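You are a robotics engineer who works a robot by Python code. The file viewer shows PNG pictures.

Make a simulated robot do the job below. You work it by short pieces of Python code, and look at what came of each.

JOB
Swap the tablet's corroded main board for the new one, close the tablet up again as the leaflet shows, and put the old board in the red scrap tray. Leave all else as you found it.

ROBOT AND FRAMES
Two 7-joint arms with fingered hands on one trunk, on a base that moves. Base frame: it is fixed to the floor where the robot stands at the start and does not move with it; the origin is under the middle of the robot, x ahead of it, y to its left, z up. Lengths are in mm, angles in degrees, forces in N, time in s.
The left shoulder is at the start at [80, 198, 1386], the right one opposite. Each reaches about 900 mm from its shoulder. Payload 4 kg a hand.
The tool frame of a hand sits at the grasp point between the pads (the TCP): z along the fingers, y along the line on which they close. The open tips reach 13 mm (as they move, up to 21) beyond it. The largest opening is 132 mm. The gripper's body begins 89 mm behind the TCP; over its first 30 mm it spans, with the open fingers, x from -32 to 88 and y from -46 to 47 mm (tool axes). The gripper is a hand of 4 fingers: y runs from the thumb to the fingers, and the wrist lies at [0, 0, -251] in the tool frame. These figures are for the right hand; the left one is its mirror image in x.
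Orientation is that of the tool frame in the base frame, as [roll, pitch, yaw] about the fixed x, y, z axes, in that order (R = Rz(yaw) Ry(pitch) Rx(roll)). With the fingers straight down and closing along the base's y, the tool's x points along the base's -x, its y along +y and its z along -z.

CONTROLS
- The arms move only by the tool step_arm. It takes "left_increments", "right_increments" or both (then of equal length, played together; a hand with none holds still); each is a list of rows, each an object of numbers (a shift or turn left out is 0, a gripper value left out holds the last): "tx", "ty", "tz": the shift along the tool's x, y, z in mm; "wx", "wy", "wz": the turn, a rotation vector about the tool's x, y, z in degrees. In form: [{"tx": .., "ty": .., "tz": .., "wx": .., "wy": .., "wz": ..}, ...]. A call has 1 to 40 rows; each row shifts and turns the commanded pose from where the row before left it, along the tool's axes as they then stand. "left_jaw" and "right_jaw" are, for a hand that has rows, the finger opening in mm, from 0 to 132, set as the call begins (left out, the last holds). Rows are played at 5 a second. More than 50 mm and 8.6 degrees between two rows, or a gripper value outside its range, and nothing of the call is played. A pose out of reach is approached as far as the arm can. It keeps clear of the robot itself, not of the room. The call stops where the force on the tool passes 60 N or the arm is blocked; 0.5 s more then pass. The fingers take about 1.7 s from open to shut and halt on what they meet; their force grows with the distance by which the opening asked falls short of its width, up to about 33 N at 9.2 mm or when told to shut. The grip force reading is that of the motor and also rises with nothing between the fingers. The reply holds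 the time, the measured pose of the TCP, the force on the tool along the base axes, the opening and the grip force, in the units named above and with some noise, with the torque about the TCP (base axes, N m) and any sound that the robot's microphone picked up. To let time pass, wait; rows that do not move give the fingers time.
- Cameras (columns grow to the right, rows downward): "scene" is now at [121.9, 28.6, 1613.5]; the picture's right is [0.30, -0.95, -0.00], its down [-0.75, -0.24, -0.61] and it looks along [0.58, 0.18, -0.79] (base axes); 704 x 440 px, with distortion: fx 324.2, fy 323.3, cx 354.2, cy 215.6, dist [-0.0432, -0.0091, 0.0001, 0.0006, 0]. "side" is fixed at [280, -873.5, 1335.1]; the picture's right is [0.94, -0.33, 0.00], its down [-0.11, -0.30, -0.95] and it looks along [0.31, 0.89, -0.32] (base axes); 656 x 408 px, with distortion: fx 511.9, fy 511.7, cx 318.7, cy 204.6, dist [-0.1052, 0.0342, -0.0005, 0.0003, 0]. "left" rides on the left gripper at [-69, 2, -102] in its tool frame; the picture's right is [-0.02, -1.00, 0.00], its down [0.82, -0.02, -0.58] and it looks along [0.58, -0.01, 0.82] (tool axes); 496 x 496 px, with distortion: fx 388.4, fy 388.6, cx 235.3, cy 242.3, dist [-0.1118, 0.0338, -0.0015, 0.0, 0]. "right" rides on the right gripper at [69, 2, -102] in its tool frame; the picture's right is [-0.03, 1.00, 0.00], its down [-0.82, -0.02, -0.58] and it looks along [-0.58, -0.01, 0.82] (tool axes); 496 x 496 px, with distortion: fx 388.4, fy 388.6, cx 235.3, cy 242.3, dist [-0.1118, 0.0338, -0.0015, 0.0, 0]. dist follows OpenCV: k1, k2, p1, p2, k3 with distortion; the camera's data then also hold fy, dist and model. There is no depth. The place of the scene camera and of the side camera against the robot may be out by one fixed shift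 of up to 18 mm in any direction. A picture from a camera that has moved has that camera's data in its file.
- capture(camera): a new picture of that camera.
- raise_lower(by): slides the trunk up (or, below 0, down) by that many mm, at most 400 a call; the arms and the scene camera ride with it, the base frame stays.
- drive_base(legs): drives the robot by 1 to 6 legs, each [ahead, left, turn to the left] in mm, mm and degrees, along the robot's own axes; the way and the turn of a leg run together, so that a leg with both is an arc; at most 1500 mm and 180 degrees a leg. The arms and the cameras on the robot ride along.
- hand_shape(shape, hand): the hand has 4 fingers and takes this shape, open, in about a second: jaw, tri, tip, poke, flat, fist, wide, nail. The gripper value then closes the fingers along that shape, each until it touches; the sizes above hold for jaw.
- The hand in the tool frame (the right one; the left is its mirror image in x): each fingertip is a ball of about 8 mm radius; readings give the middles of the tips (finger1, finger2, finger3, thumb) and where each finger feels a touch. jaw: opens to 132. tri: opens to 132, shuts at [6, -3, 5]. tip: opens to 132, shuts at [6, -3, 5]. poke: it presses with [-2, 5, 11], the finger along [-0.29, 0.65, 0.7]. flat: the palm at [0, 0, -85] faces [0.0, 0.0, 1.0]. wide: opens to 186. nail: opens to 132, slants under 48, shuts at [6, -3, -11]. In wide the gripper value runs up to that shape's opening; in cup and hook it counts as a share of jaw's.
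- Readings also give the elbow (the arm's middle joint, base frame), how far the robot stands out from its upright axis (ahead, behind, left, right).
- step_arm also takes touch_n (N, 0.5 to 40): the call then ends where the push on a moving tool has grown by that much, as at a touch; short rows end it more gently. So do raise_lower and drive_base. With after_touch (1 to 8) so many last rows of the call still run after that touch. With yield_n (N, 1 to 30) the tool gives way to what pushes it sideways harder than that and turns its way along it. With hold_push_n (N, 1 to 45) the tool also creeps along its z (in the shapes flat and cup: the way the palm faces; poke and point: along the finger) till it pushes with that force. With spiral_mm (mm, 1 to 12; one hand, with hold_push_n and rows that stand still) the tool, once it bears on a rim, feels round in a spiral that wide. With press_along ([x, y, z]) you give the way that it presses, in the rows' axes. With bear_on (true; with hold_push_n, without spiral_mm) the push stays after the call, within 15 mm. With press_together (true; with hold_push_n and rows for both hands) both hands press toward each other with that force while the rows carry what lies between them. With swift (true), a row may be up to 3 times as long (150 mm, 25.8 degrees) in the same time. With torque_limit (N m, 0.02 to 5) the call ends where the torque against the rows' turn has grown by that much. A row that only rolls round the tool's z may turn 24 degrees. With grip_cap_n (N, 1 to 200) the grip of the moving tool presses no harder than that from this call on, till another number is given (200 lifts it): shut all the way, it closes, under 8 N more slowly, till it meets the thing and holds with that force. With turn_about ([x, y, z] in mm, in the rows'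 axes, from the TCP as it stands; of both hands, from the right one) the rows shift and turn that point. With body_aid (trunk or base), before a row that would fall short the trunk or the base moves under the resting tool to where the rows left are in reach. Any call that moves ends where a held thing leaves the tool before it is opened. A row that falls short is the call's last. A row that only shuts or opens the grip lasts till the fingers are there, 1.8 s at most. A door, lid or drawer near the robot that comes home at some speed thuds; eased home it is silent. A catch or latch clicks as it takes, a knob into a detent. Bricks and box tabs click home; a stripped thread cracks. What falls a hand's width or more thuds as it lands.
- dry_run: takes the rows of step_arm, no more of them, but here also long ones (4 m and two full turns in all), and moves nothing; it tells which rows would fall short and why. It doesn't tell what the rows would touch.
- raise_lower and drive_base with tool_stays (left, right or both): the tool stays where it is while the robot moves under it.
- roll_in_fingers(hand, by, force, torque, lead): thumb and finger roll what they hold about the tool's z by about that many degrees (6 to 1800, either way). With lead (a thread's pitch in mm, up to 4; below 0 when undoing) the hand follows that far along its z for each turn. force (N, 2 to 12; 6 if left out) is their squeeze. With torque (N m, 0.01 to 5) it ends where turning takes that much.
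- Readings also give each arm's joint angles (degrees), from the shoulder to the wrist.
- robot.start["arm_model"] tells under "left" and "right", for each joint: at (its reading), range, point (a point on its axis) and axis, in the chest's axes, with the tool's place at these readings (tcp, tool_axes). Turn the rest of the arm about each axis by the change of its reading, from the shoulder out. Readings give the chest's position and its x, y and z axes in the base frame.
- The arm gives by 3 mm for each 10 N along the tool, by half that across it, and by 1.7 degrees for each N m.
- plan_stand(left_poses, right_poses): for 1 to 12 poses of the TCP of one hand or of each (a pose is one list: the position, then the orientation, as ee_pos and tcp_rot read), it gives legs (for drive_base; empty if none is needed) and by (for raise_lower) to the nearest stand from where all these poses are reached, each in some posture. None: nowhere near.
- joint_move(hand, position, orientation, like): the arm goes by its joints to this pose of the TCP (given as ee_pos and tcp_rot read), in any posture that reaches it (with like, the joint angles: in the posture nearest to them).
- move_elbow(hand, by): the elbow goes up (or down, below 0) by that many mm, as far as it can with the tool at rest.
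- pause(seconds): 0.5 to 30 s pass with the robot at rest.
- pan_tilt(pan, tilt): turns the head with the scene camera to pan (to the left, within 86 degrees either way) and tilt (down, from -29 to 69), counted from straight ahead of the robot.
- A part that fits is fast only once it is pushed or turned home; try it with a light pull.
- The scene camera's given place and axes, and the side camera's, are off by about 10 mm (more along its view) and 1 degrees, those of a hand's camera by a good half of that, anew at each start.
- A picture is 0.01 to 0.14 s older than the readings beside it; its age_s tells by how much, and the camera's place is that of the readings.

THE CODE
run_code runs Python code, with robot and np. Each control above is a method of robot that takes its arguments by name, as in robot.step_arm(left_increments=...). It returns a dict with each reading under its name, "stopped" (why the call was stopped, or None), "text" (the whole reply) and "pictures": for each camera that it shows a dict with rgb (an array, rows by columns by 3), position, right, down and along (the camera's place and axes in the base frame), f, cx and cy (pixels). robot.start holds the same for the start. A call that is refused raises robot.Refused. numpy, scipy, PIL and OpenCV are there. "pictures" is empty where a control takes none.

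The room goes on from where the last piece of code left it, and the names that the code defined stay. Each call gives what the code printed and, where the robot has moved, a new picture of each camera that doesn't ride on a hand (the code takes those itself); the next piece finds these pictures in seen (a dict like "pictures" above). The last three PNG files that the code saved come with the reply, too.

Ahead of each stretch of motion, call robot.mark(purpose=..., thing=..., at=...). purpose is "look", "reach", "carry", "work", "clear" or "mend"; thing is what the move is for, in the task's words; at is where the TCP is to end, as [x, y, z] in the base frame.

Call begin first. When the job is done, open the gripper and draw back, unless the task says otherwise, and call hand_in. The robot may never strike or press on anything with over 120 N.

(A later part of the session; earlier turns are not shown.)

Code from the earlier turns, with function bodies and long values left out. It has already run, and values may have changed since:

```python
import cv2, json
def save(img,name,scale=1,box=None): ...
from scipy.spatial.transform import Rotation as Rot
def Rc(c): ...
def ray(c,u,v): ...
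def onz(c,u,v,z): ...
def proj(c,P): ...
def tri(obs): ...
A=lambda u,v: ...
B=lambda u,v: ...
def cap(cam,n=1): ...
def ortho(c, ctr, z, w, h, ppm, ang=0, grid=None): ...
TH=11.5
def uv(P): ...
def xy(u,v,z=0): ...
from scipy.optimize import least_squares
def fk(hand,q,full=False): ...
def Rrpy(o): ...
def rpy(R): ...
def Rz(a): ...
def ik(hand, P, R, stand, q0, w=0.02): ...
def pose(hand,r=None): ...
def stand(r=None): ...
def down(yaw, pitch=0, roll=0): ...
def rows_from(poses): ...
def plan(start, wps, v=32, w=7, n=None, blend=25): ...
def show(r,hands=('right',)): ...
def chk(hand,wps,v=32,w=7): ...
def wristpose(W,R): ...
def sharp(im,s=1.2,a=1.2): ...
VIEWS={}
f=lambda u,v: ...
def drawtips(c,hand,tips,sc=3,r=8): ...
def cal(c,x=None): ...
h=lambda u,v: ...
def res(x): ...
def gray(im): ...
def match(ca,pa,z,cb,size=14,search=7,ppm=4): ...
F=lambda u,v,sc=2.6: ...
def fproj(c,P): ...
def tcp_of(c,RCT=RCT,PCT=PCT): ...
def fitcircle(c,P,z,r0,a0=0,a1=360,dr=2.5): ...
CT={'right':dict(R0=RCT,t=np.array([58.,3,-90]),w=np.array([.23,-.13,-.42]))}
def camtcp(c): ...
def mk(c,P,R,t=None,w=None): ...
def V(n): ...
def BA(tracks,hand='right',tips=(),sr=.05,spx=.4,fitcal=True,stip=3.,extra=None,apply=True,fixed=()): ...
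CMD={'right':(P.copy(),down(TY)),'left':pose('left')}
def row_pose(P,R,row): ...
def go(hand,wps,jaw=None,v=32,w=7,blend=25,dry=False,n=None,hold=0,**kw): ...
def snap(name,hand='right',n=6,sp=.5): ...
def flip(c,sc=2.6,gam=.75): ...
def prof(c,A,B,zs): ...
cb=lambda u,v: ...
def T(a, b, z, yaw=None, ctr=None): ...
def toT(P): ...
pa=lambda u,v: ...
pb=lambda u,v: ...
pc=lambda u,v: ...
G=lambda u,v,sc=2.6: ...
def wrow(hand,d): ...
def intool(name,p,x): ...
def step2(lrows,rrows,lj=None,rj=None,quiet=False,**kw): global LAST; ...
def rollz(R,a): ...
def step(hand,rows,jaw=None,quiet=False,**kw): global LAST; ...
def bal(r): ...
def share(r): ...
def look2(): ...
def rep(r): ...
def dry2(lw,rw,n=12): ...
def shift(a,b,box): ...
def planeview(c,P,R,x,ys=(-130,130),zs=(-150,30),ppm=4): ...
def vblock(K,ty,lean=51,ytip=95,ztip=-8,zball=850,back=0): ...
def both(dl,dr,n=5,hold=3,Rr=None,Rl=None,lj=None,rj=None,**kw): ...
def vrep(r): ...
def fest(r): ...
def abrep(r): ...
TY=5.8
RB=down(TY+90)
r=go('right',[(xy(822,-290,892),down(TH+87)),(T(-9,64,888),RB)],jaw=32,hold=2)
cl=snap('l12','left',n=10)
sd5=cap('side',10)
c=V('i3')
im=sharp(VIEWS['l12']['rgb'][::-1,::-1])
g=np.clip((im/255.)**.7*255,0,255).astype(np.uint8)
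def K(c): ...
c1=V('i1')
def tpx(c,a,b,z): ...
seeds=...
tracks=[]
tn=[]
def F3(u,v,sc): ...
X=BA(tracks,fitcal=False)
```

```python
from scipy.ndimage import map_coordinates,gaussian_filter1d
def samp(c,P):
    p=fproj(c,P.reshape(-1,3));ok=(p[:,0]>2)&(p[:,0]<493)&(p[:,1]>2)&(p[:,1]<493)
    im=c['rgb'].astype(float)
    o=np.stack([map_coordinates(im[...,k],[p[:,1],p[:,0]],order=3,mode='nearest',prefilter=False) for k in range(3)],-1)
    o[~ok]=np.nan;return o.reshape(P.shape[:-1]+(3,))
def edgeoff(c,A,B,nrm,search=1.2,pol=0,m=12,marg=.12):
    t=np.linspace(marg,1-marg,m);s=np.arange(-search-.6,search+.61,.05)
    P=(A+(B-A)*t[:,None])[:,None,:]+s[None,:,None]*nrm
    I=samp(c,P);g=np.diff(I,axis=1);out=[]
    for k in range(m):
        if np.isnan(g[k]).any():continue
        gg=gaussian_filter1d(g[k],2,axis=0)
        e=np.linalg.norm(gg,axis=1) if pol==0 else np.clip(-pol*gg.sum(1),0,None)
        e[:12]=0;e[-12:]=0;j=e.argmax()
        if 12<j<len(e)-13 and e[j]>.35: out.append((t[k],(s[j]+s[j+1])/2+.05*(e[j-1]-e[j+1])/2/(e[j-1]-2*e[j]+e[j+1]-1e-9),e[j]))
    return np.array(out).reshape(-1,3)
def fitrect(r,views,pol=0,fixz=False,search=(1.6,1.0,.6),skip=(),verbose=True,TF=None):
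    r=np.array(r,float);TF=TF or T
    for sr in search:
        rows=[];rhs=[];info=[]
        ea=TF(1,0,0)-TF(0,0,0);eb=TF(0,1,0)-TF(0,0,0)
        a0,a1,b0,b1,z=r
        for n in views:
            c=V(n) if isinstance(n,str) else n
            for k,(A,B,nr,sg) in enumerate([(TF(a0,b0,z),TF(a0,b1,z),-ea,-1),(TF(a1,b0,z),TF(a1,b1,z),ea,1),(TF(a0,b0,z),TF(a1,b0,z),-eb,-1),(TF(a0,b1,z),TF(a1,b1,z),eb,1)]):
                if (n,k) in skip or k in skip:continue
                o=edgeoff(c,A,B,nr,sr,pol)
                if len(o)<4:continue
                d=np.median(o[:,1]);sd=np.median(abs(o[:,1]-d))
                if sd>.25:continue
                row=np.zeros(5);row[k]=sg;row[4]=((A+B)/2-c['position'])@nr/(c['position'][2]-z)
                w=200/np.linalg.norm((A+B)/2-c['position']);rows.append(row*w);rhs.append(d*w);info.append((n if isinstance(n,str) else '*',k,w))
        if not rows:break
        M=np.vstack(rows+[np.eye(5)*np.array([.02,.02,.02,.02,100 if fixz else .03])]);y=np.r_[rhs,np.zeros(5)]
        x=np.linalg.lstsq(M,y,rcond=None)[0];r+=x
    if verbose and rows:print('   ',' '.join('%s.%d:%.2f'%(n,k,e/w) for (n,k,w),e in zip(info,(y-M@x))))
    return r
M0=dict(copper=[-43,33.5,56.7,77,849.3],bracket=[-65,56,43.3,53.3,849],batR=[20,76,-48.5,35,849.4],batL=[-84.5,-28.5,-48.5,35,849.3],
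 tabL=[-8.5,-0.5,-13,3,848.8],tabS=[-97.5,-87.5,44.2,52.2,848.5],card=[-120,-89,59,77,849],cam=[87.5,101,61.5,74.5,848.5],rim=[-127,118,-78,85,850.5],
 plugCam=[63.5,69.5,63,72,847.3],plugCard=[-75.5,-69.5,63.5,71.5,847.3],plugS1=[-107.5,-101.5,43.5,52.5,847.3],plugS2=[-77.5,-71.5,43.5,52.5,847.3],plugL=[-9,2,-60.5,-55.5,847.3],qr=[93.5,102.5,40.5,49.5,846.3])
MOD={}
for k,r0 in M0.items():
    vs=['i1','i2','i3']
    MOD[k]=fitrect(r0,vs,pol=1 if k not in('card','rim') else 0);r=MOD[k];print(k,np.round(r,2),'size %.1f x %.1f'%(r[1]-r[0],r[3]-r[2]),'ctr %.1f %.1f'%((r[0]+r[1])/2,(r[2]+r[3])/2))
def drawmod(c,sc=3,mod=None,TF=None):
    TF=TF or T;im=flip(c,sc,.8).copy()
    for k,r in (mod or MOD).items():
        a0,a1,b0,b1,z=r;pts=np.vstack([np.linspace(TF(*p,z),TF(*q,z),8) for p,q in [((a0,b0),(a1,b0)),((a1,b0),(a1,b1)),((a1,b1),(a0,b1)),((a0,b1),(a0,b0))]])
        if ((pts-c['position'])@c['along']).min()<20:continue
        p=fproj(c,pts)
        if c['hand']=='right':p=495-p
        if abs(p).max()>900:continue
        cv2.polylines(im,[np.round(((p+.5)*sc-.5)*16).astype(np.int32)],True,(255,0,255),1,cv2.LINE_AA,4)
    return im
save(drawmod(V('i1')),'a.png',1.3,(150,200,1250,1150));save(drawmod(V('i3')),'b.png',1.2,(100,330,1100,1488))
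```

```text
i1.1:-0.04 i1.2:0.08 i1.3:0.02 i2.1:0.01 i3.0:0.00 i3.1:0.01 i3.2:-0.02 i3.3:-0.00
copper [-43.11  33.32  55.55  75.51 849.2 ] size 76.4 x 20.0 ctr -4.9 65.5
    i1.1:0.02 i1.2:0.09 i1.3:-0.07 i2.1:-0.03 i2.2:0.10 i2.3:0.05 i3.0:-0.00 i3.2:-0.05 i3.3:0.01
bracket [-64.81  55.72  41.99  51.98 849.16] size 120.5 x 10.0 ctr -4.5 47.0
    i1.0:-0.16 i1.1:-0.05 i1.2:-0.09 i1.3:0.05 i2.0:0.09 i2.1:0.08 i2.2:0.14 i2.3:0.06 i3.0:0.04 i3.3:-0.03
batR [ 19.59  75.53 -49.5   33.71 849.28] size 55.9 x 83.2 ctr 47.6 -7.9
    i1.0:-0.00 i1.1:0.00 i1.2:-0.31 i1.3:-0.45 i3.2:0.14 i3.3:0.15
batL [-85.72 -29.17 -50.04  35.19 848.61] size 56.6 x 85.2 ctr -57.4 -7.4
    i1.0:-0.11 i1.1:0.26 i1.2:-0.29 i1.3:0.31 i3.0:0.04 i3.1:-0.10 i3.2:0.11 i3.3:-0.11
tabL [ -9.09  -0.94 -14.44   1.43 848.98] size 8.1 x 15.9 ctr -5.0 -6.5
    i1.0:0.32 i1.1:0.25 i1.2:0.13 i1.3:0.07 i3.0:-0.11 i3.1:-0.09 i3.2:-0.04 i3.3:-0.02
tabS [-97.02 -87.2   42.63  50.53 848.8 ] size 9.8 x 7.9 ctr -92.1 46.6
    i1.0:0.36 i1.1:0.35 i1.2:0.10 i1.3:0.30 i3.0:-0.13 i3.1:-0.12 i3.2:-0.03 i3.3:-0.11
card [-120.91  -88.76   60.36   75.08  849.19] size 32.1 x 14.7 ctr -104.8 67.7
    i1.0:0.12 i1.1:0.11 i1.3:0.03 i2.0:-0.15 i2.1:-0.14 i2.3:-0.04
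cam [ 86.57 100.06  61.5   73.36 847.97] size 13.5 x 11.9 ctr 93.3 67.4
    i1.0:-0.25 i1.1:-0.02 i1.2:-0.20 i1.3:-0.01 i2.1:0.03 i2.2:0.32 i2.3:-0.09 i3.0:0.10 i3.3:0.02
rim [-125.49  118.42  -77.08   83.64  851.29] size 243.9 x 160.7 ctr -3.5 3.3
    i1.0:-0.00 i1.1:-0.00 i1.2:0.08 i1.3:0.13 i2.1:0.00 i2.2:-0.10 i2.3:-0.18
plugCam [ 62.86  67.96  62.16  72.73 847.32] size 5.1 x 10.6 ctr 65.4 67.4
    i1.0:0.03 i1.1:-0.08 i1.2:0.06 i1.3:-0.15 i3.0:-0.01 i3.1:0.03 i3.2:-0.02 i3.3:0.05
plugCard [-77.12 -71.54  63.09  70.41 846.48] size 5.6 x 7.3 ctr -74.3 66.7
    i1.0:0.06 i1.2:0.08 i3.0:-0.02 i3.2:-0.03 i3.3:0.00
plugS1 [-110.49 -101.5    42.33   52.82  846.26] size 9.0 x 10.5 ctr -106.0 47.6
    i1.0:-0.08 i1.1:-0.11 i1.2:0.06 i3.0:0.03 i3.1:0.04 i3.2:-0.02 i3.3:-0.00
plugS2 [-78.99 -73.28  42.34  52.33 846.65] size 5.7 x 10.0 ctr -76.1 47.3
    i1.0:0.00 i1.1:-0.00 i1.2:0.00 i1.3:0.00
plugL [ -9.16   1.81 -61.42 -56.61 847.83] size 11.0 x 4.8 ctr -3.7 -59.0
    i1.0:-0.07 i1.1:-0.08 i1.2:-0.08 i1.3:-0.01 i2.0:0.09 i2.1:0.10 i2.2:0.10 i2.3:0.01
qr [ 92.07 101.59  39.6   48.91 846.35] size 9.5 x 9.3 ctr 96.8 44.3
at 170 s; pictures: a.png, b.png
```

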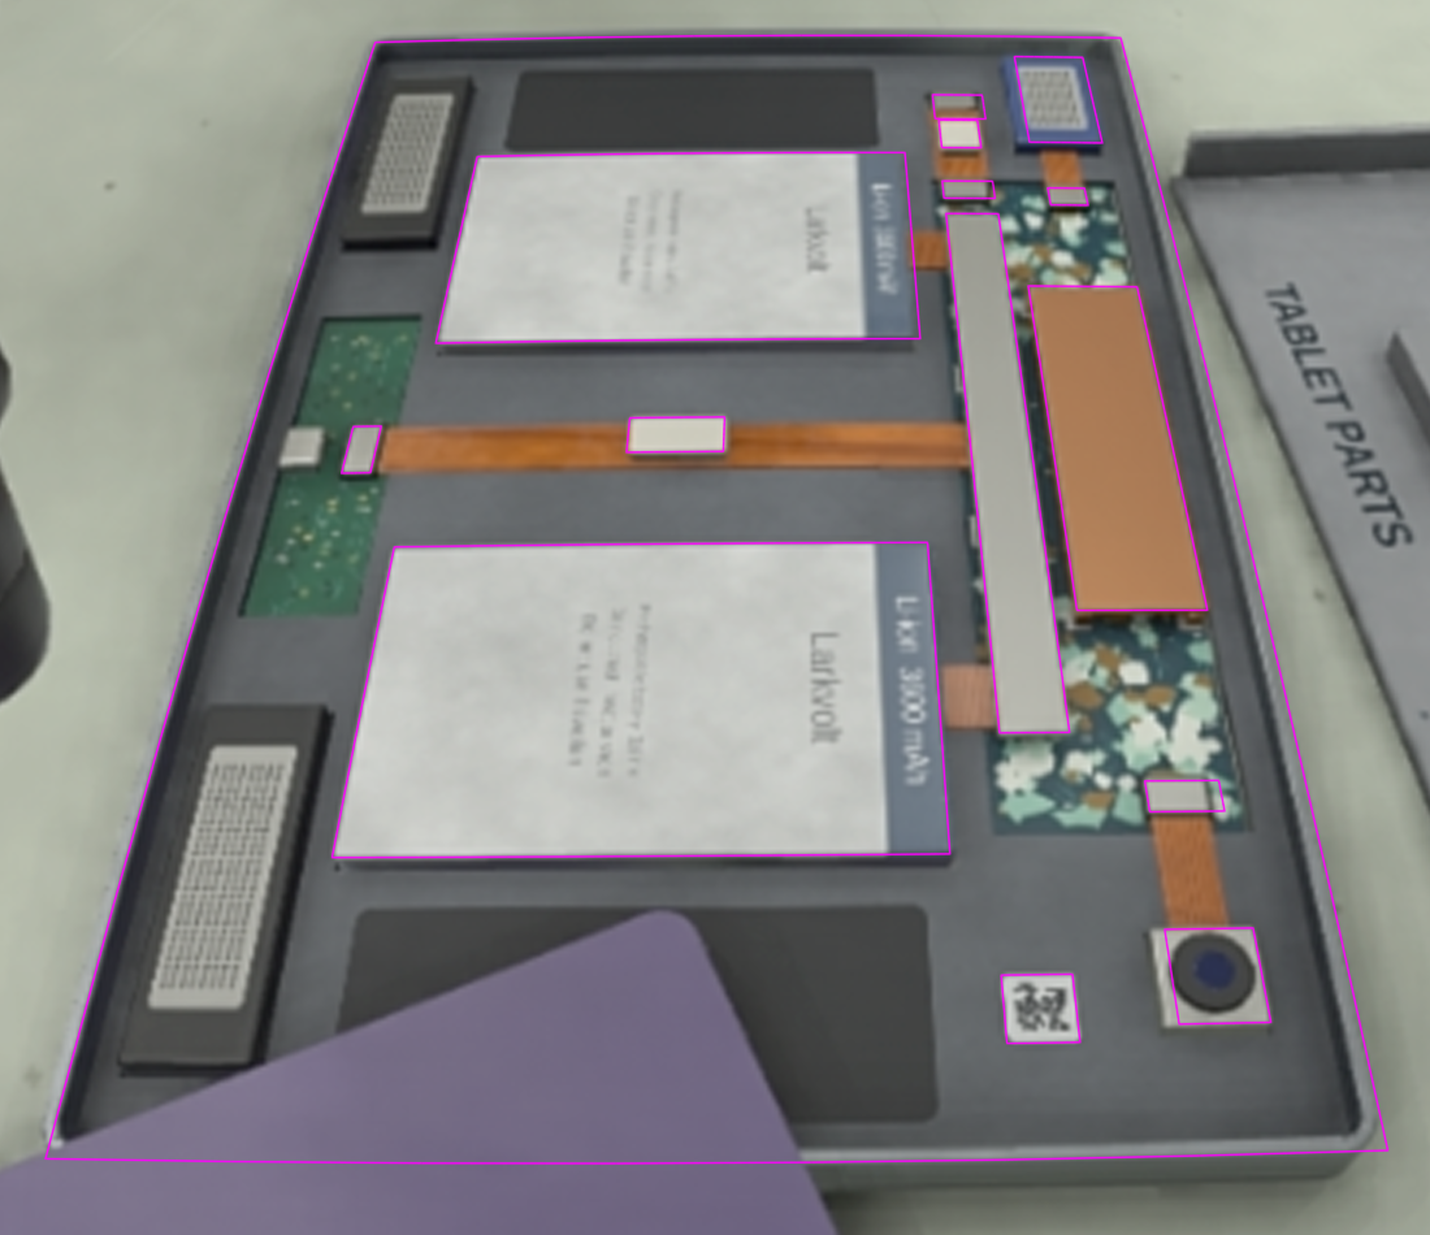

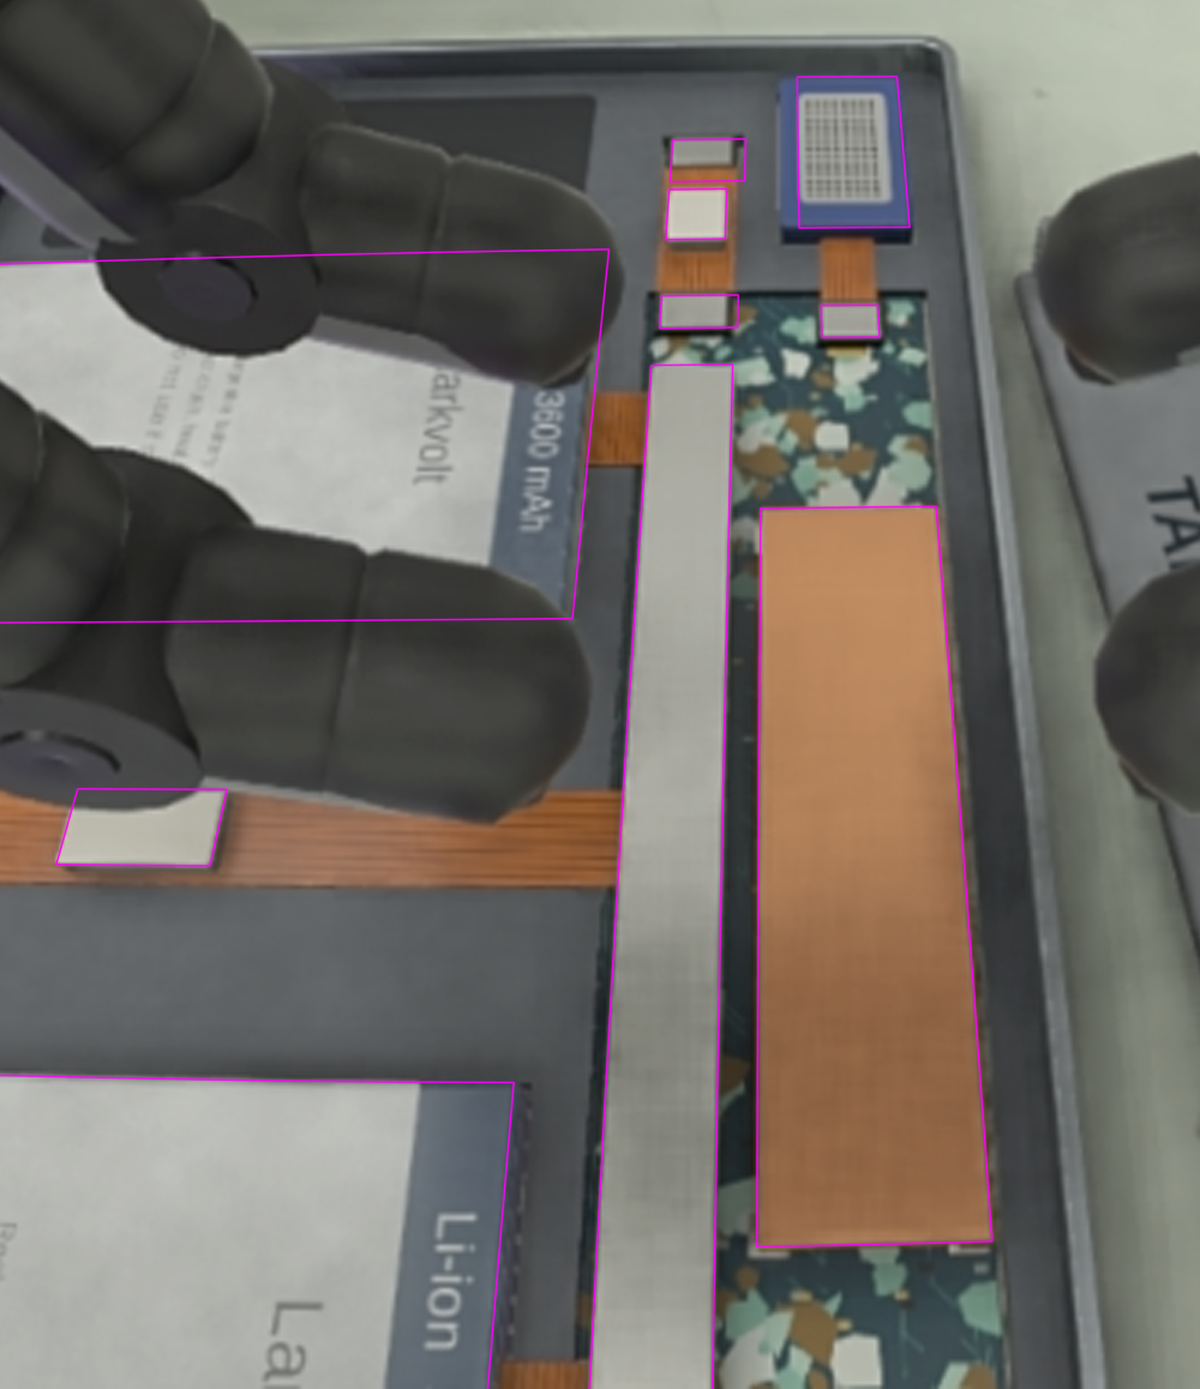

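```python
TC=T(-4.6,3.0,0)[:2]
for k in MOD: MOD[k]=MOD[k]+np.array([4.6,4.6,-3,-3,0])
MOD['batL']=np.array([-80.4,-24.5,-52.5,30.7,849.2]);MOD['card'][2]=55.3;MOD['cam'][2]=56.9
MOD['plugS1']=np.array([-104.3,-98.9,39.2,48.4,846.9]);MOD['plugCam'][3]=68;MOD['plugS2'][3]=48.4;MOD['rim']=np.array([-122,122,-80.7,80.7,850.4])
REG=[('floor',-119,119,-78,78,846.15),('board',-73,73,38.5,73,845.0),('sub',-34,34,-73,-56,845.0),('spkR',54,110,-74,-57,849.9),('spkL',-110,-54,-74,-57,849.8)]
PRESENT={'copper','bracket','batR','batL','tabL','tabS','card','cam','board'}
def region(a,b,present=None):
    present=PRESENT if present is None else present
    out=('out',840.9)
    for n,a0,a1,b0,b1,z in REG:
        if a0<=a<=a1 and b0<=b<=b1: out=(n,z)
    for n in('card','cam','tabS','tabL','batR','batL','bracket','copper'):
        a0,a1,b0,b1,z=MOD[n]
        if n in present and a0-.5<=a<=a1+.5 and b0-.5<=b<=b1+.5: out=(n,z)
    return out
LM=[]
def addlm(name,maxd=230,size=9,mask=None,only=None):
    c=V(name);g=cv2.GaussianBlur(cv2.cvtColor(c['rgb'],cv2.COLOR_RGB2GRAY),(0,0),1)
    pts=cv2.goodFeaturesToTrack(g,400,.01,9,blockSize=5)[:,0];n=0
    for u,v in pts:
        if not(14<u<481 and 14<v<481):continue
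        hit=None
        for z in(849.9,849.2,848.8,848,846.15,845):
            a,b,_=toT(onz(c,u,v,z));rg,zz=region(a,b)
            if abs(zz-z)<.45: hit=(rg,onz(c,u,v,zz));break
        if hit is None or hit[0]=='out' or np.linalg.norm(hit[1]-c['position'])>maxd:continue
        if only and hit[0] not in only:continue
        if mask is not None and mask(u,v):continue
        a,b,z=toT(hit[1])
        pure=all(region(a+da,b+db)[0]==hit[0] for da in(-4.5,0,4.5) for db in(-4.5,0,4.5))
        tp=cv2.GaussianBlur(gray(ortho(c,hit[1],z,size,size,5,ang=TY)),(0,0),1.3)
        if tp.std()<6:continue
        LM.append(dict(P=hit[1],rg=hit[0],tp=tp,cam=np.array(c['position']),pure=pure,size=size,src=name));n+=1
    print(name,n,'landmarks')
def darkmask(name):
    g=VIEWS[name]['rgb'].astype(float).mean(2);m=(cv2.GaussianBlur(g,(0,0),2)<52).astype(np.uint8)
    m=cv2.morphologyEx(m,cv2.MORPH_OPEN,np.ones((21,21),np.uint8));m=cv2.dilate(m,np.ones((35,35),np.uint8));return lambda u,v:m[int(v),int(u)]>0
cm=lambda u,v:(lambda p:p[0]>84 and p[1]<15)(toT(onz(V('i1'),u,v,849)))
d1=darkmask('i1');addlm('i1',300,mask=lambda u,v:cm(u,v) or d1(u,v));addlm('i2',mask=darkmask('i2'));addlm('i3',mask=darkmask('i3'))
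def locate(name,search=4,gone=(),apply=True,yaw=True,verbose=True,lms=None,thr=.8):
    v=VIEWS[name];P0,R0=v['P'].copy(),v['R'].copy()
    for it in range(2):
        c=mk(v,P0,R0);obs=[];cand=[]
        for L in (lms or LM):
            if L['rg'] in gone or (L['rg'] in MOD or L['rg']=='board') and L['rg'] not in PRESENT:continue
            d=L['P']-c['position']
            if d@c['along']<30:continue
            p=fproj(c,L['P'])[0]
            if not(12<p[0]<483 and 12<p[1]<483):continue
            d0=L['P']-L['cam'];ang=np.degrees(np.arccos(d@d0/np.linalg.norm(d)/np.linalg.norm(d0)))
            if ang>(75 if L['pure'] else 22):continue
            sr=search if it==0 else 1.6
            S=cv2.GaussianBlur(gray(ortho(c,L['P'],L['P'][2],L['size']+2*sr,L['size']+2*sr,5,ang=TY)),(0,0),1.3)
            m=cv2.matchTemplate(S,L['tp'],cv2.TM_CCOEFF_NORMED);j,i=np.unravel_index(m.argmax(),m.shape)
            if m[j,i]<thr or not(0<i<m.shape[1]-1 and 0<j<m.shape[0]-1):continue
            a,b=m[j,i-1]-2*m[j,i]+m[j,i+1],m[j-1,i]-2*m[j,i]+m[j+1,i]
            if a>-.002 or b>-.002:continue
            di=i+(m[j,i-1]-m[j,i+1])/2/a-(m.shape[1]-1)/2;dj=j+(m[j-1,i]-m[j+1,i])/2/b-(m.shape[0]-1)/2
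            Q=L['P']+T(di/5,-dj/5,0)-T(0,0,0);obs.append((L['P'],fproj(c,Q)[0],1 if L['pure'] else .6))
        if len(obs)<3: print('locate: only',len(obs));return None
        X=np.array([o[0] for o in obs]);p=np.array([o[1] for o in obs]);w=np.array([o[2] for o in obs])[:,None]
        def f(x): return np.r_[((fproj(mk(v,P0+x[:3],Rz(x[3])@R0),X)-p)*w).ravel(),x[:3]*.05,x[3]*(.3 if yaw else 1e3)]
        r=least_squares(f,np.zeros(4),loss='soft_l1',f_scale=1.);r=least_squares(f,r.x,loss='cauchy',f_scale=.5)
        P0=P0+r.x[:3];R0=Rz(r.x[3])@R0
    e=np.linalg.norm(r.fun[:-4].reshape(-1,2)/w,axis=1);sd=np.sqrt(np.diag(np.linalg.inv(r.jac.T@r.jac)))*.4
    dyaw=np.degrees(Rot.from_matrix(R0@camtcp(v)[1].T).as_rotvec()[2])
    if verbose:print('locate',name,'n',len(obs),'inl',(e<1).sum(),'med %.2f'%np.median(e),'TCP(T)',np.round(toT(P0),2),'vis-cmd',np.round(P0-v['P0'],2),'dyaw %.2f'%dyaw,'sd',np.round(sd,2))
    if apply:v['P'],v['R']=P0,R0
    return P0,R0
for n in('i1','i2','i3'):locate(n,apply=False)
RH=down(TY+110,-45)
def holdpose(a,b,z,R=None):
    R=RH if R is None else R;return T(a,b,z+8)-R@np.array([-18,0,5.])
Ph=holdpose(-98,-15,846.3)
offR=VIEWS['i3']['P']-CMD['right'][0];print('offR',offR)
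robot.mark(purpose='reach',thing='steel bracket',at=list(T(0,43,852)))
lr=rows_from(plan(CMD['left'],[(Ph+[0,0,50],down(TY+115,-42)),(Ph+[0,0,6],RH)],n=13))
rr=rows_from(plan(CMD['right'],[(T(0,43,872)-offR,RB),(T(0,43,855)-offR,RB)],n=7))
print(robot.dry_run(left_increments=lr)['text'][:100])
```

```text
i1 87 landmarks
i2 5 landmarks
i3 82 landmarks
code97:50: RuntimeWarning: invalid value encountered in arccos
  d0=L['P']-L['cam'];ang=np.degrees(np.arccos(d@d0/np.linalg.norm(d)/np.linalg.norm(d0)))
locate i1 n 124 inl 123 med 0.05 TCP(T) [123.02  13.78 934.52] vis-cmd [ 0.22 -0.67 -0.07] dyaw -0.05 sd [0.05 0.08 0.09 0.03]
locate i2 n 24 inl 24 med 0.17 TCP(T) [237.68  42.78 863.39] vis-cmd [ 0.04  0.53 -0.55] dyaw 0.12 sd [0.34 0.5  0.24 0.12]
locate i3 n 82 inl 80 med 0.04 TCP(T) [ -6.27  59.7  888.62] vis-cmd [0.08 0.32 0.42] dyaw 0.02 sd [0.03 0.03 0.06 0.02]
offR [-1.47  1.74  0.62]
every row is in reach
left fingertips at the last pose, as now bent (base frame): [[669.0, 155.0, 87
at 170 s; pictures: scene, side
```

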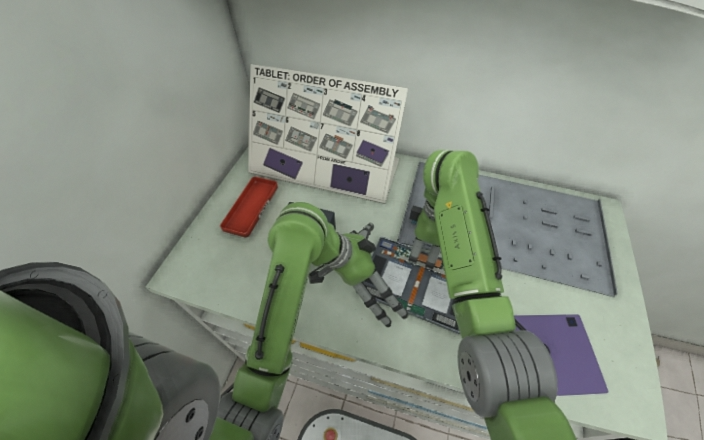

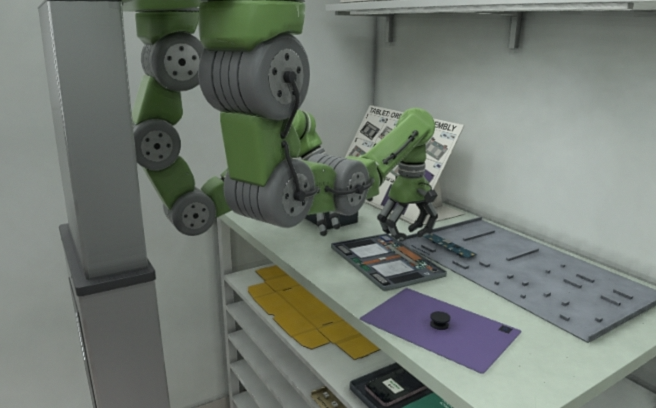

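```python
rr=rows_from(plan(CMD['right'],[(T(0,43.5,872)-offR,RB),(T(0,43,851.7)-offR,RB)],n=8))
r=step2(lr,rr,lj=0,rj=12)
print(r['right_fingertips'],r['left_fingertips'])
c=snap('i4',n=12);locate('i4');save(drawmod(V('i4')),'a.png')
cl=snap('l13','left',n=12);save(sharp(flip(cl,2.8)[::-1,::-1]),'c.png')
```

```text
t 173.3 stopped None
left [769.5, 180.3, 873.6] [-179.7, -45.0, -64.6] F [-0.5, -0.7, -0.3] T [-0.03, -0.01, 0.0] w 109.4 gf 0.2 q [9.5, -6.8, 22.7, 97.0, 92.1, -128.3, -114.5]
right [830.9, 97.5, 851.2] [-179.8, -0.2, -84.1] F [-0.4, 1.0, 0.1] T [0.03, 0.02, -0.02] w 11.4 gf 0.0 q [-23.3, 3.9, 55.5, 44.5, 132.3, 130.7, -18.8]
  > left joints allow a turn about the tool's z of: [60.0, -310.0]
  > right joints allow a turn about the tool's z of: [200.0, -160.0]
  cmd [768.81 181.29 876.56] [833.89  96.19 851.08]
[[18.1, 13.9, -11.1], [-17.9, 14.6, -11.8], [-18.2, -15.1, -11.0], [17.5, -14.4, -11.1]] [[-17.9, 68.4, 5.3], [18.2, 57.7, 5.6], [17.8, -56.8, 4.6], [-17.9, -63.0, 6.0]]
locate i4 n 56 inl 44 med 0.46 TCP(T) [  0.04  43.39 850.95] vis-cmd [-1.08  1.74 -0.13] dyaw 0.06 sd [0.03 0.04 0.07 0.03]
at 181 s; pictures: scene, side, a.png, c.png
```

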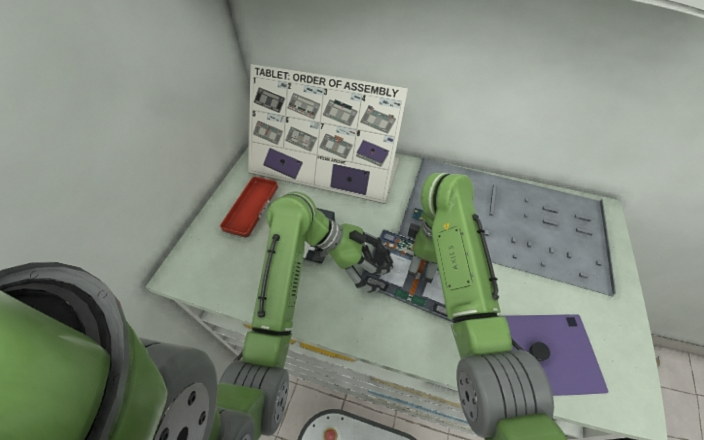

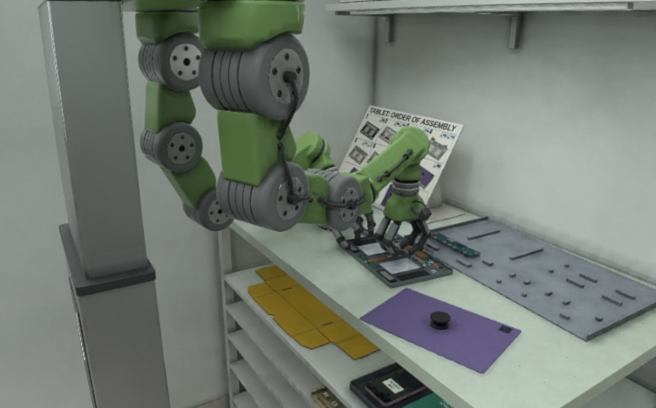

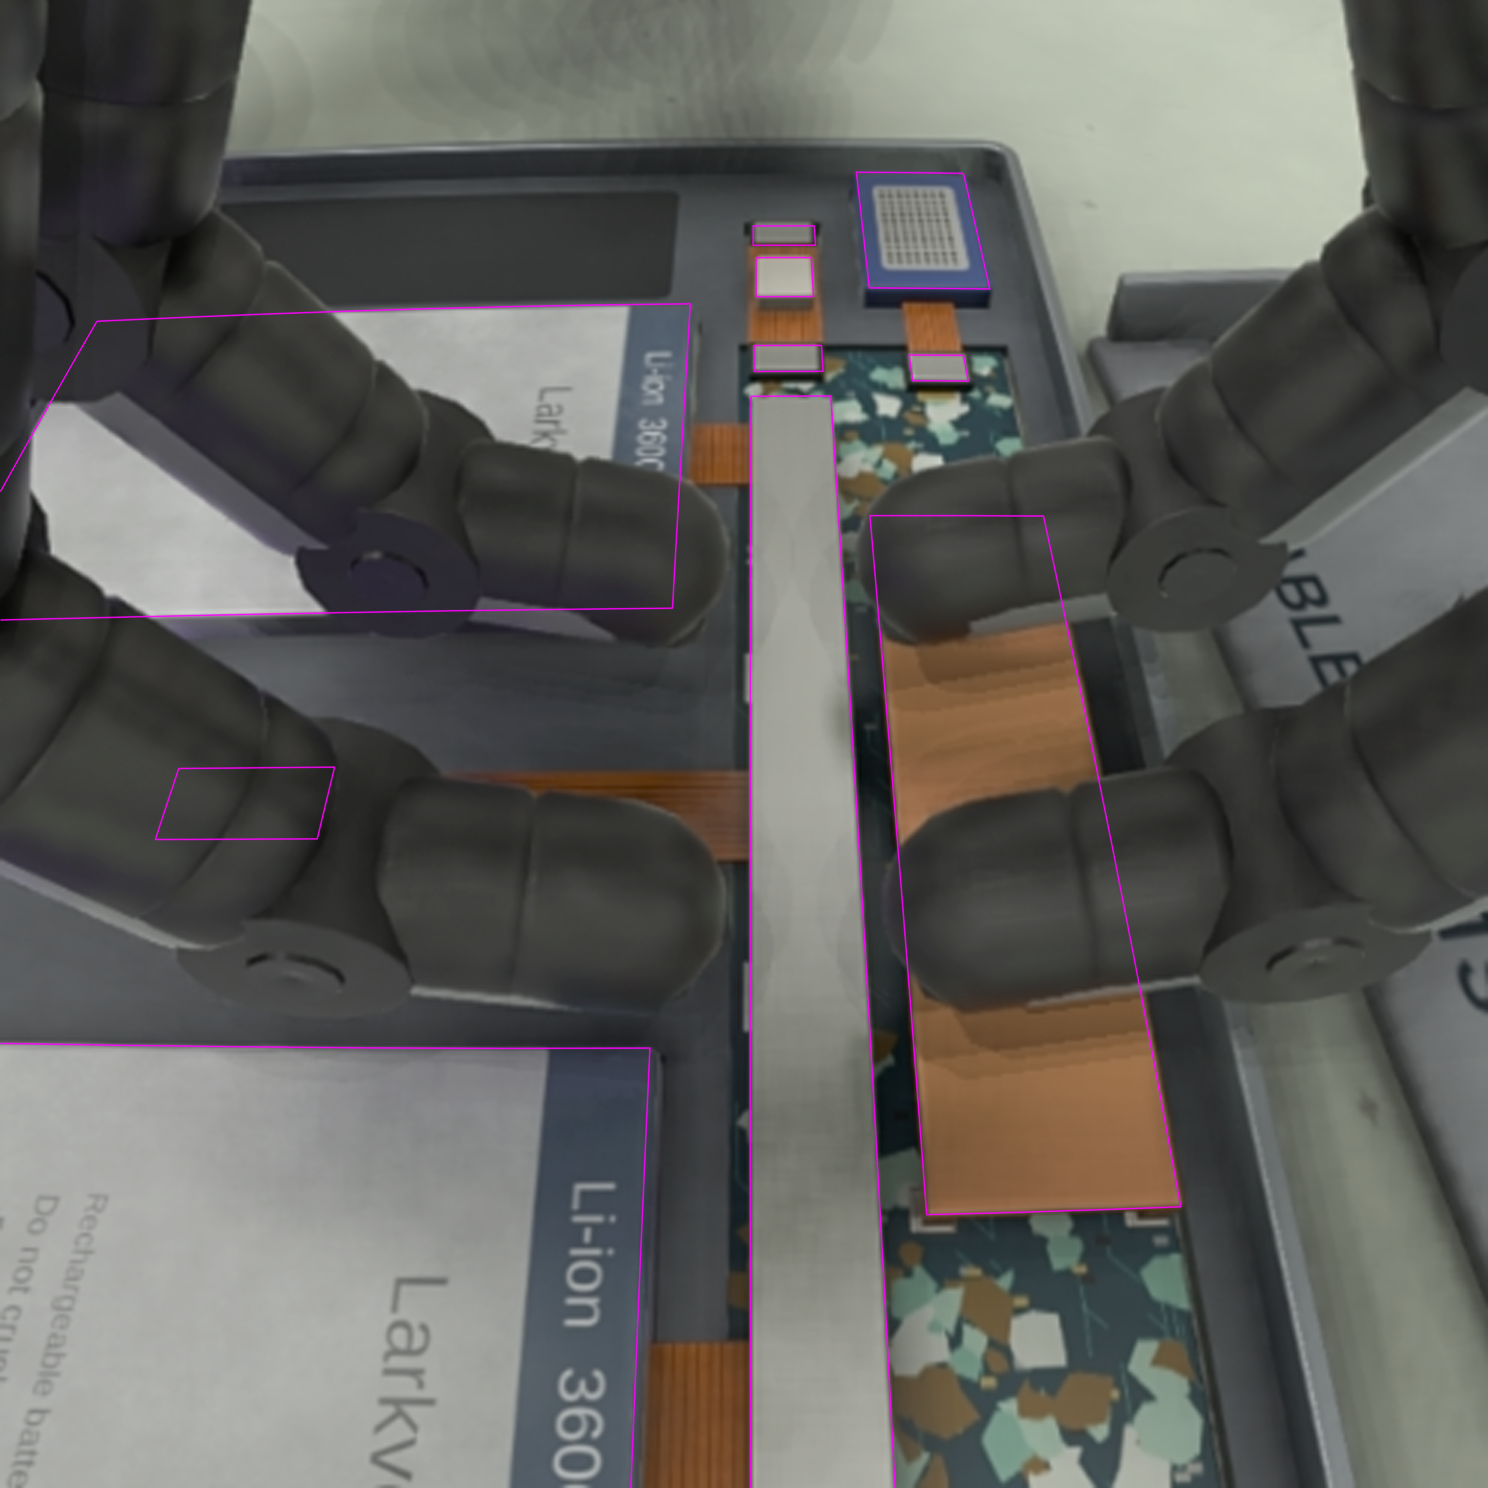

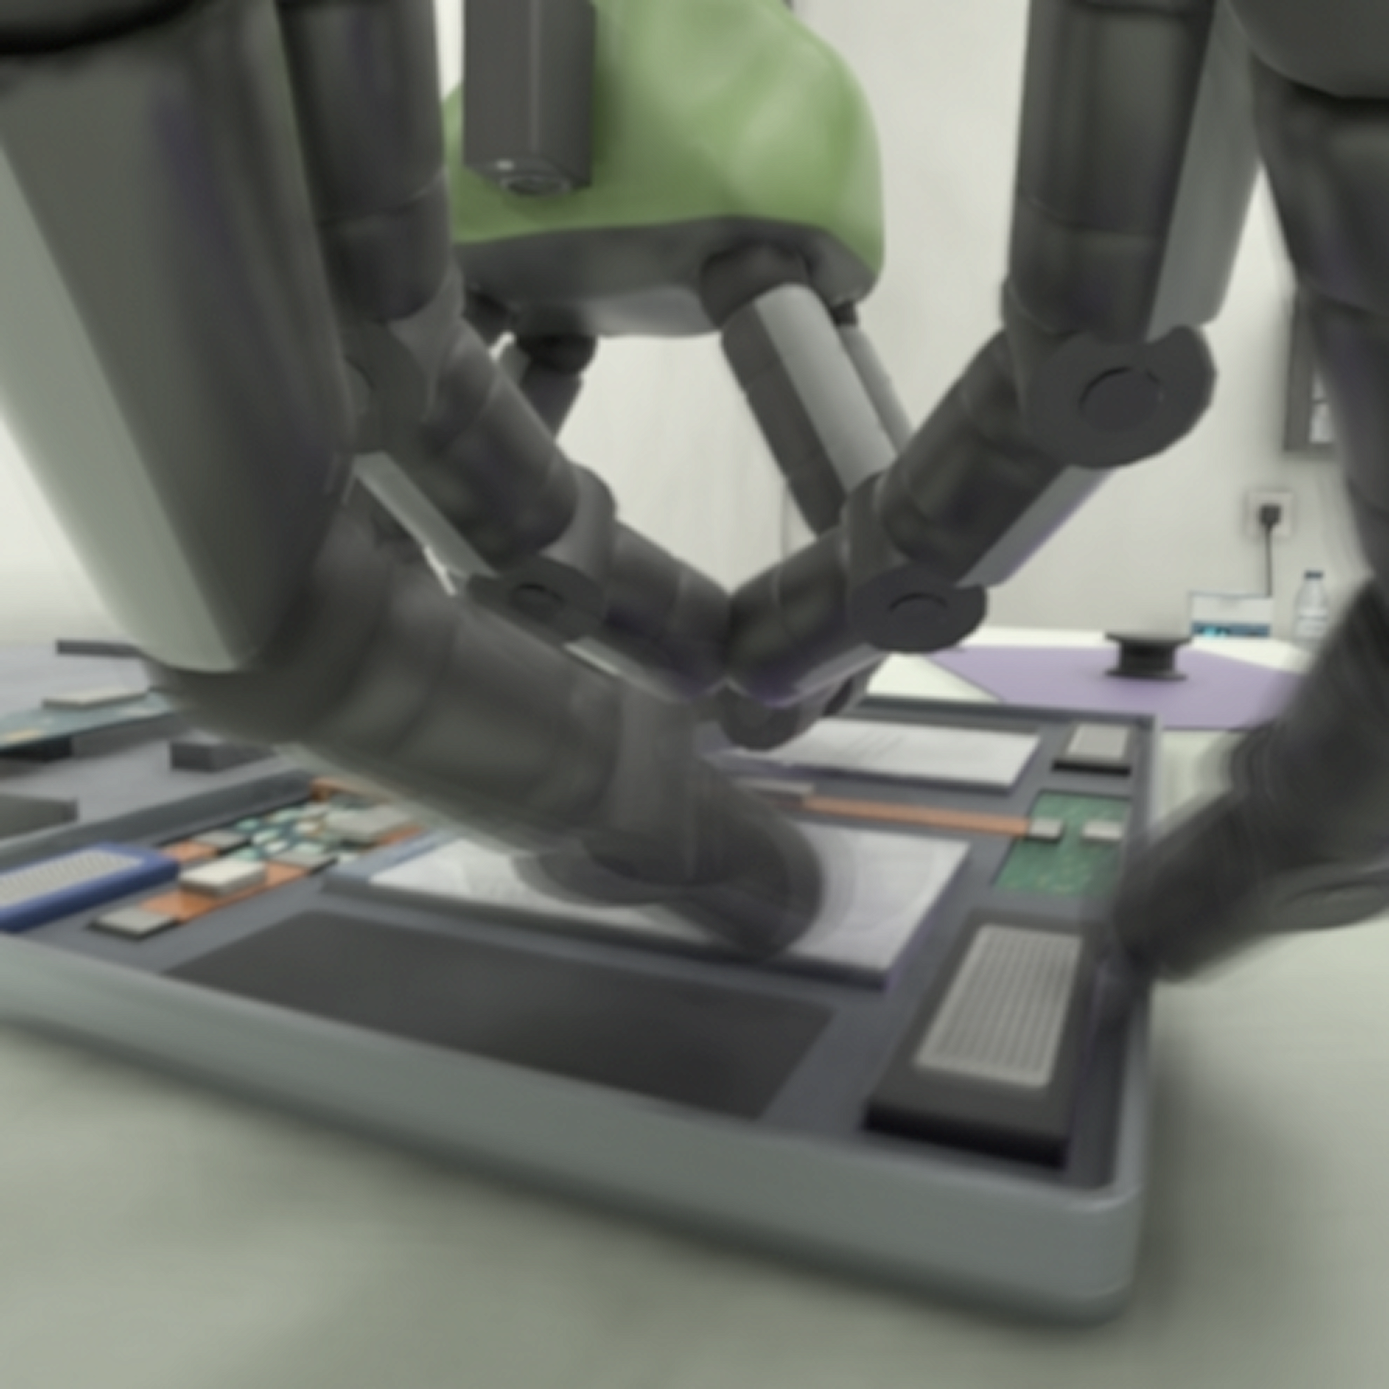

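```python
r=robot.capture(camera='left');print([k for k in r.keys()]);print(r['text'][:1200])
sc8=cap('scene',12);save(ortho(sc8,xy(850,-150),846,700,500,2,ang=TH,grid=50),'b.png')
cl=cap('left',6);save(sharp(cl['rgb'][::-1,::-1]),'c.png',2)
c=cap('right',6);save(sharp(c['rgb'][::-1,::-1]),'a.png',2)
```

```text
['stopped', 'text', 'taken', 'pictures']
taken
at 185 s; pictures: b.png, c.png, a.png
```

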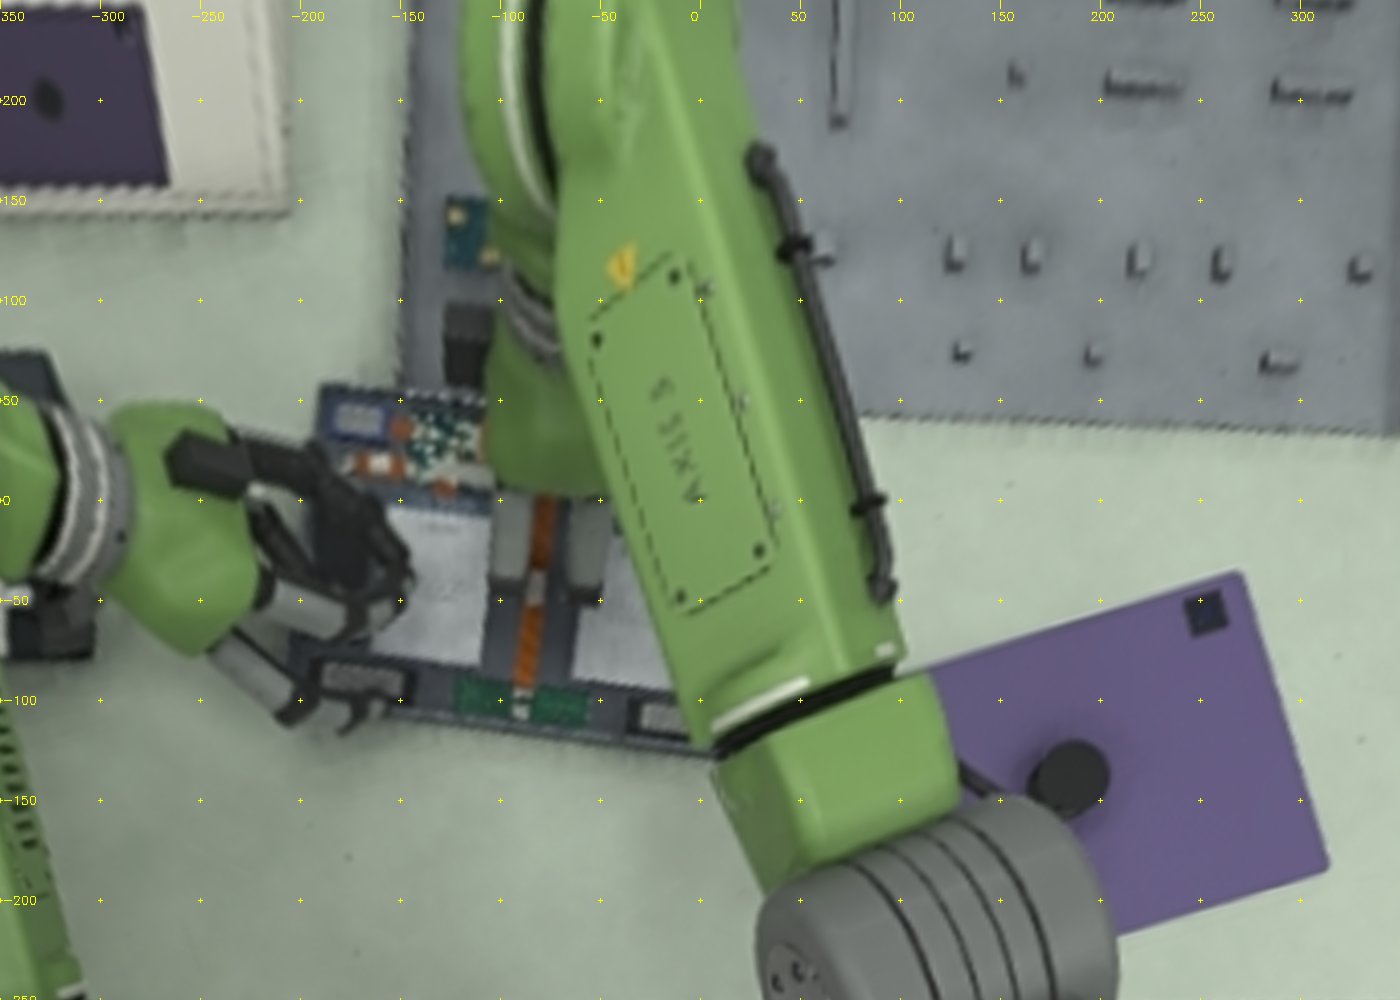

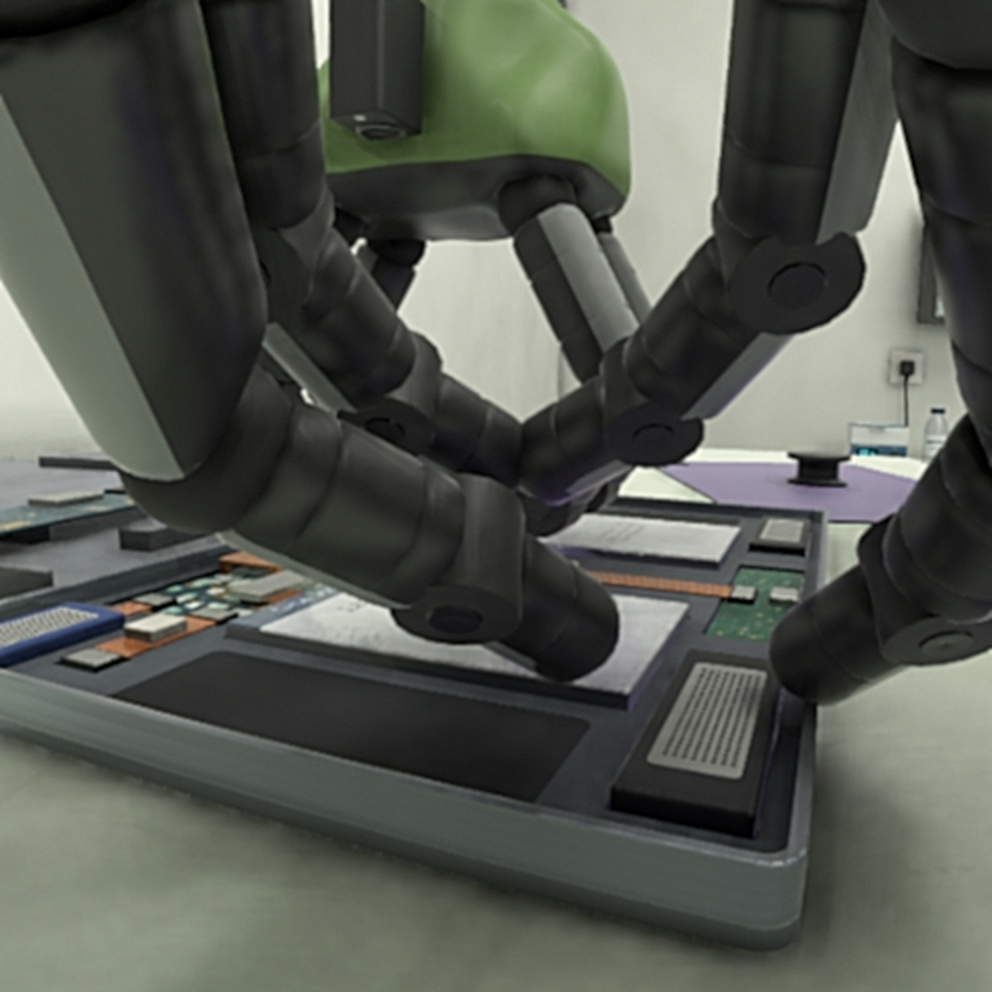

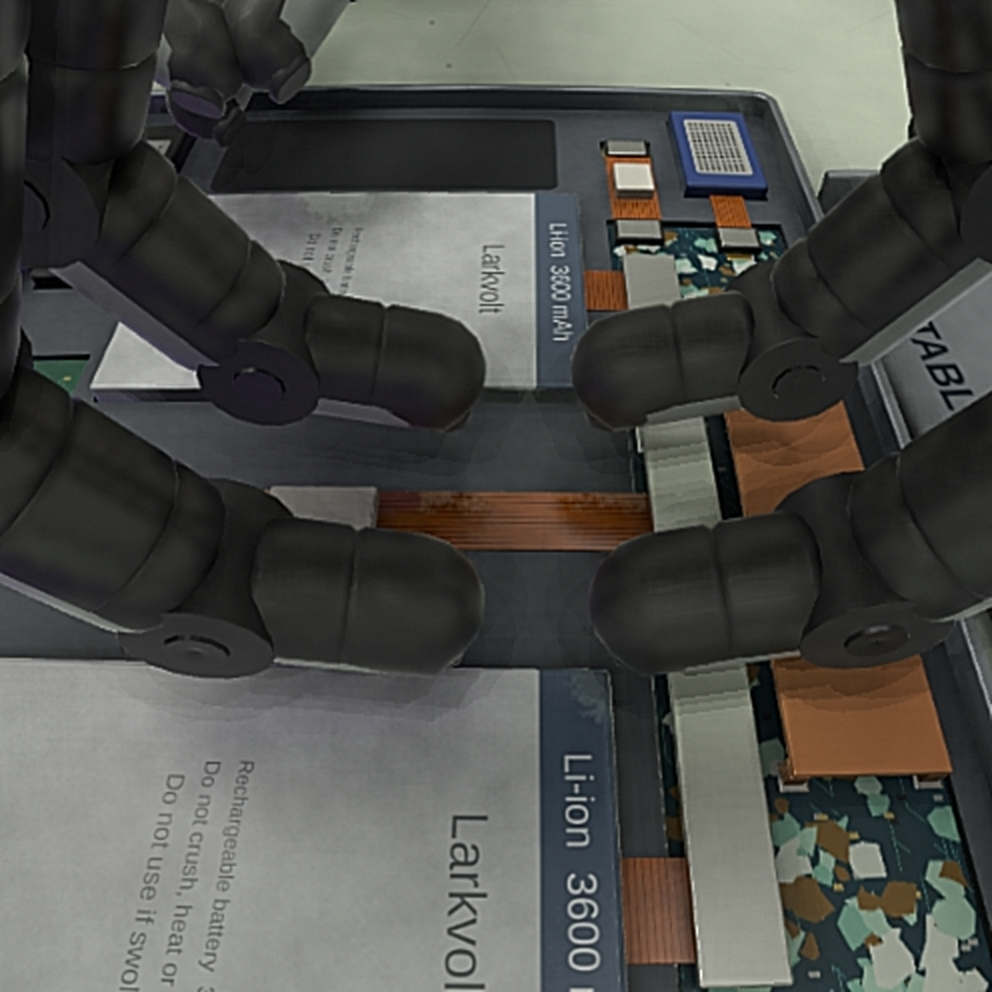

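```python
robot.mark(purpose='mend',thing='tablet frame',at=list(CMD['left'][0]+[0,0,22]))
r=step('left',[wrow('left',[0,0,d]) for d in(3,8,8,3)],jaw=45)
print(r['left_fingertips'],r.get('left_touch'))
r=robot.hand_shape(shape='jaw',hand='left');LAST=r;print(r['left_fingertips'],r['time_s'])
def movetab(dP,dyaw,ctr):
    # the tablet has turned by dyaw about ctr and shifted by dP: carry the model, landmarks and its views along
    global TC,TY
    Q=Rz(dyaw);f=lambda P:ctr+dP+Q@(np.array(P,float)-ctr)
    TC=f(np.r_[TC,ctr[2]])[:2];TY+=dyaw
    for L in LM:L['P']=f(L['P']);L['cam']=f(L['cam'])
    for n in TV:v=VIEWS[n];v['P']=f(v['P']);v['R']=Q@v['R']
TV=['i1','i2','i3','i4']
def retab(name,guess=(0,0,0),off=None,search=4):
    v=VIEWS[name];Pt=v['P0']+(offR if off is None else off);Rt=camtcp(v)[1]
    v['P']=Pt+T(guess[0],guess[1],0)-T(0,0,0);v['R']=Rz(guess[2])@Rt
    if locate(name,search=search) is None:return
    locate(name,search=2)
    dy=np.degrees(Rot.from_matrix(Rt@v['R'].T).as_rotvec()[2]);dP=Pt-v['P'];dP[2]=0
    if name not in TV:TV.append(name)
    movetab(dP,dy,v['P'].copy());print('tablet now',uv(np.r_[TC,0]),'TY %.2f'%TY,'dz',round(Pt[2]-v['P'][2],2))
offR=VIEWS['i4']['P']-CMD['right'][0]
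c=snap('i5',n=8);retab('i5',guess=(-1,-14,1.5),search=6)
save(drawmod(V('i5')),'a.png')
```

```text
t 186.1 stopped None
left [770.0, 180.0, 895.9] [-179.6, -45.0, -64.6] F [0.8, -0.5, 0.1] T [-0.02, -0.01, 0.02] w 45.0 gf 0.0 q [9.4, -7.3, 25.8, 97.9, 95.2, -132.2, -109.3]
  > left joints allow a turn about the tool's z of: [60.0, -310.0]
  cmd [768.81 181.29 898.56] reading-cmd [ 1.19 -1.29 -2.66]
[[-18.9, 29.6, 5.6], [18.4, 31.1, 5.0], [17.8, -30.2, 5.5], [-16.9, -30.4, 4.4]] None
[[-18.2, 73.6, 5.0], [16.9, 73.0, 5.4], [18.0, -73.2, 6.0], [-18.8, -73.9, 5.8]] 187.0
locate: only 2
at 187 s; pictures: scene, side, a.png
```

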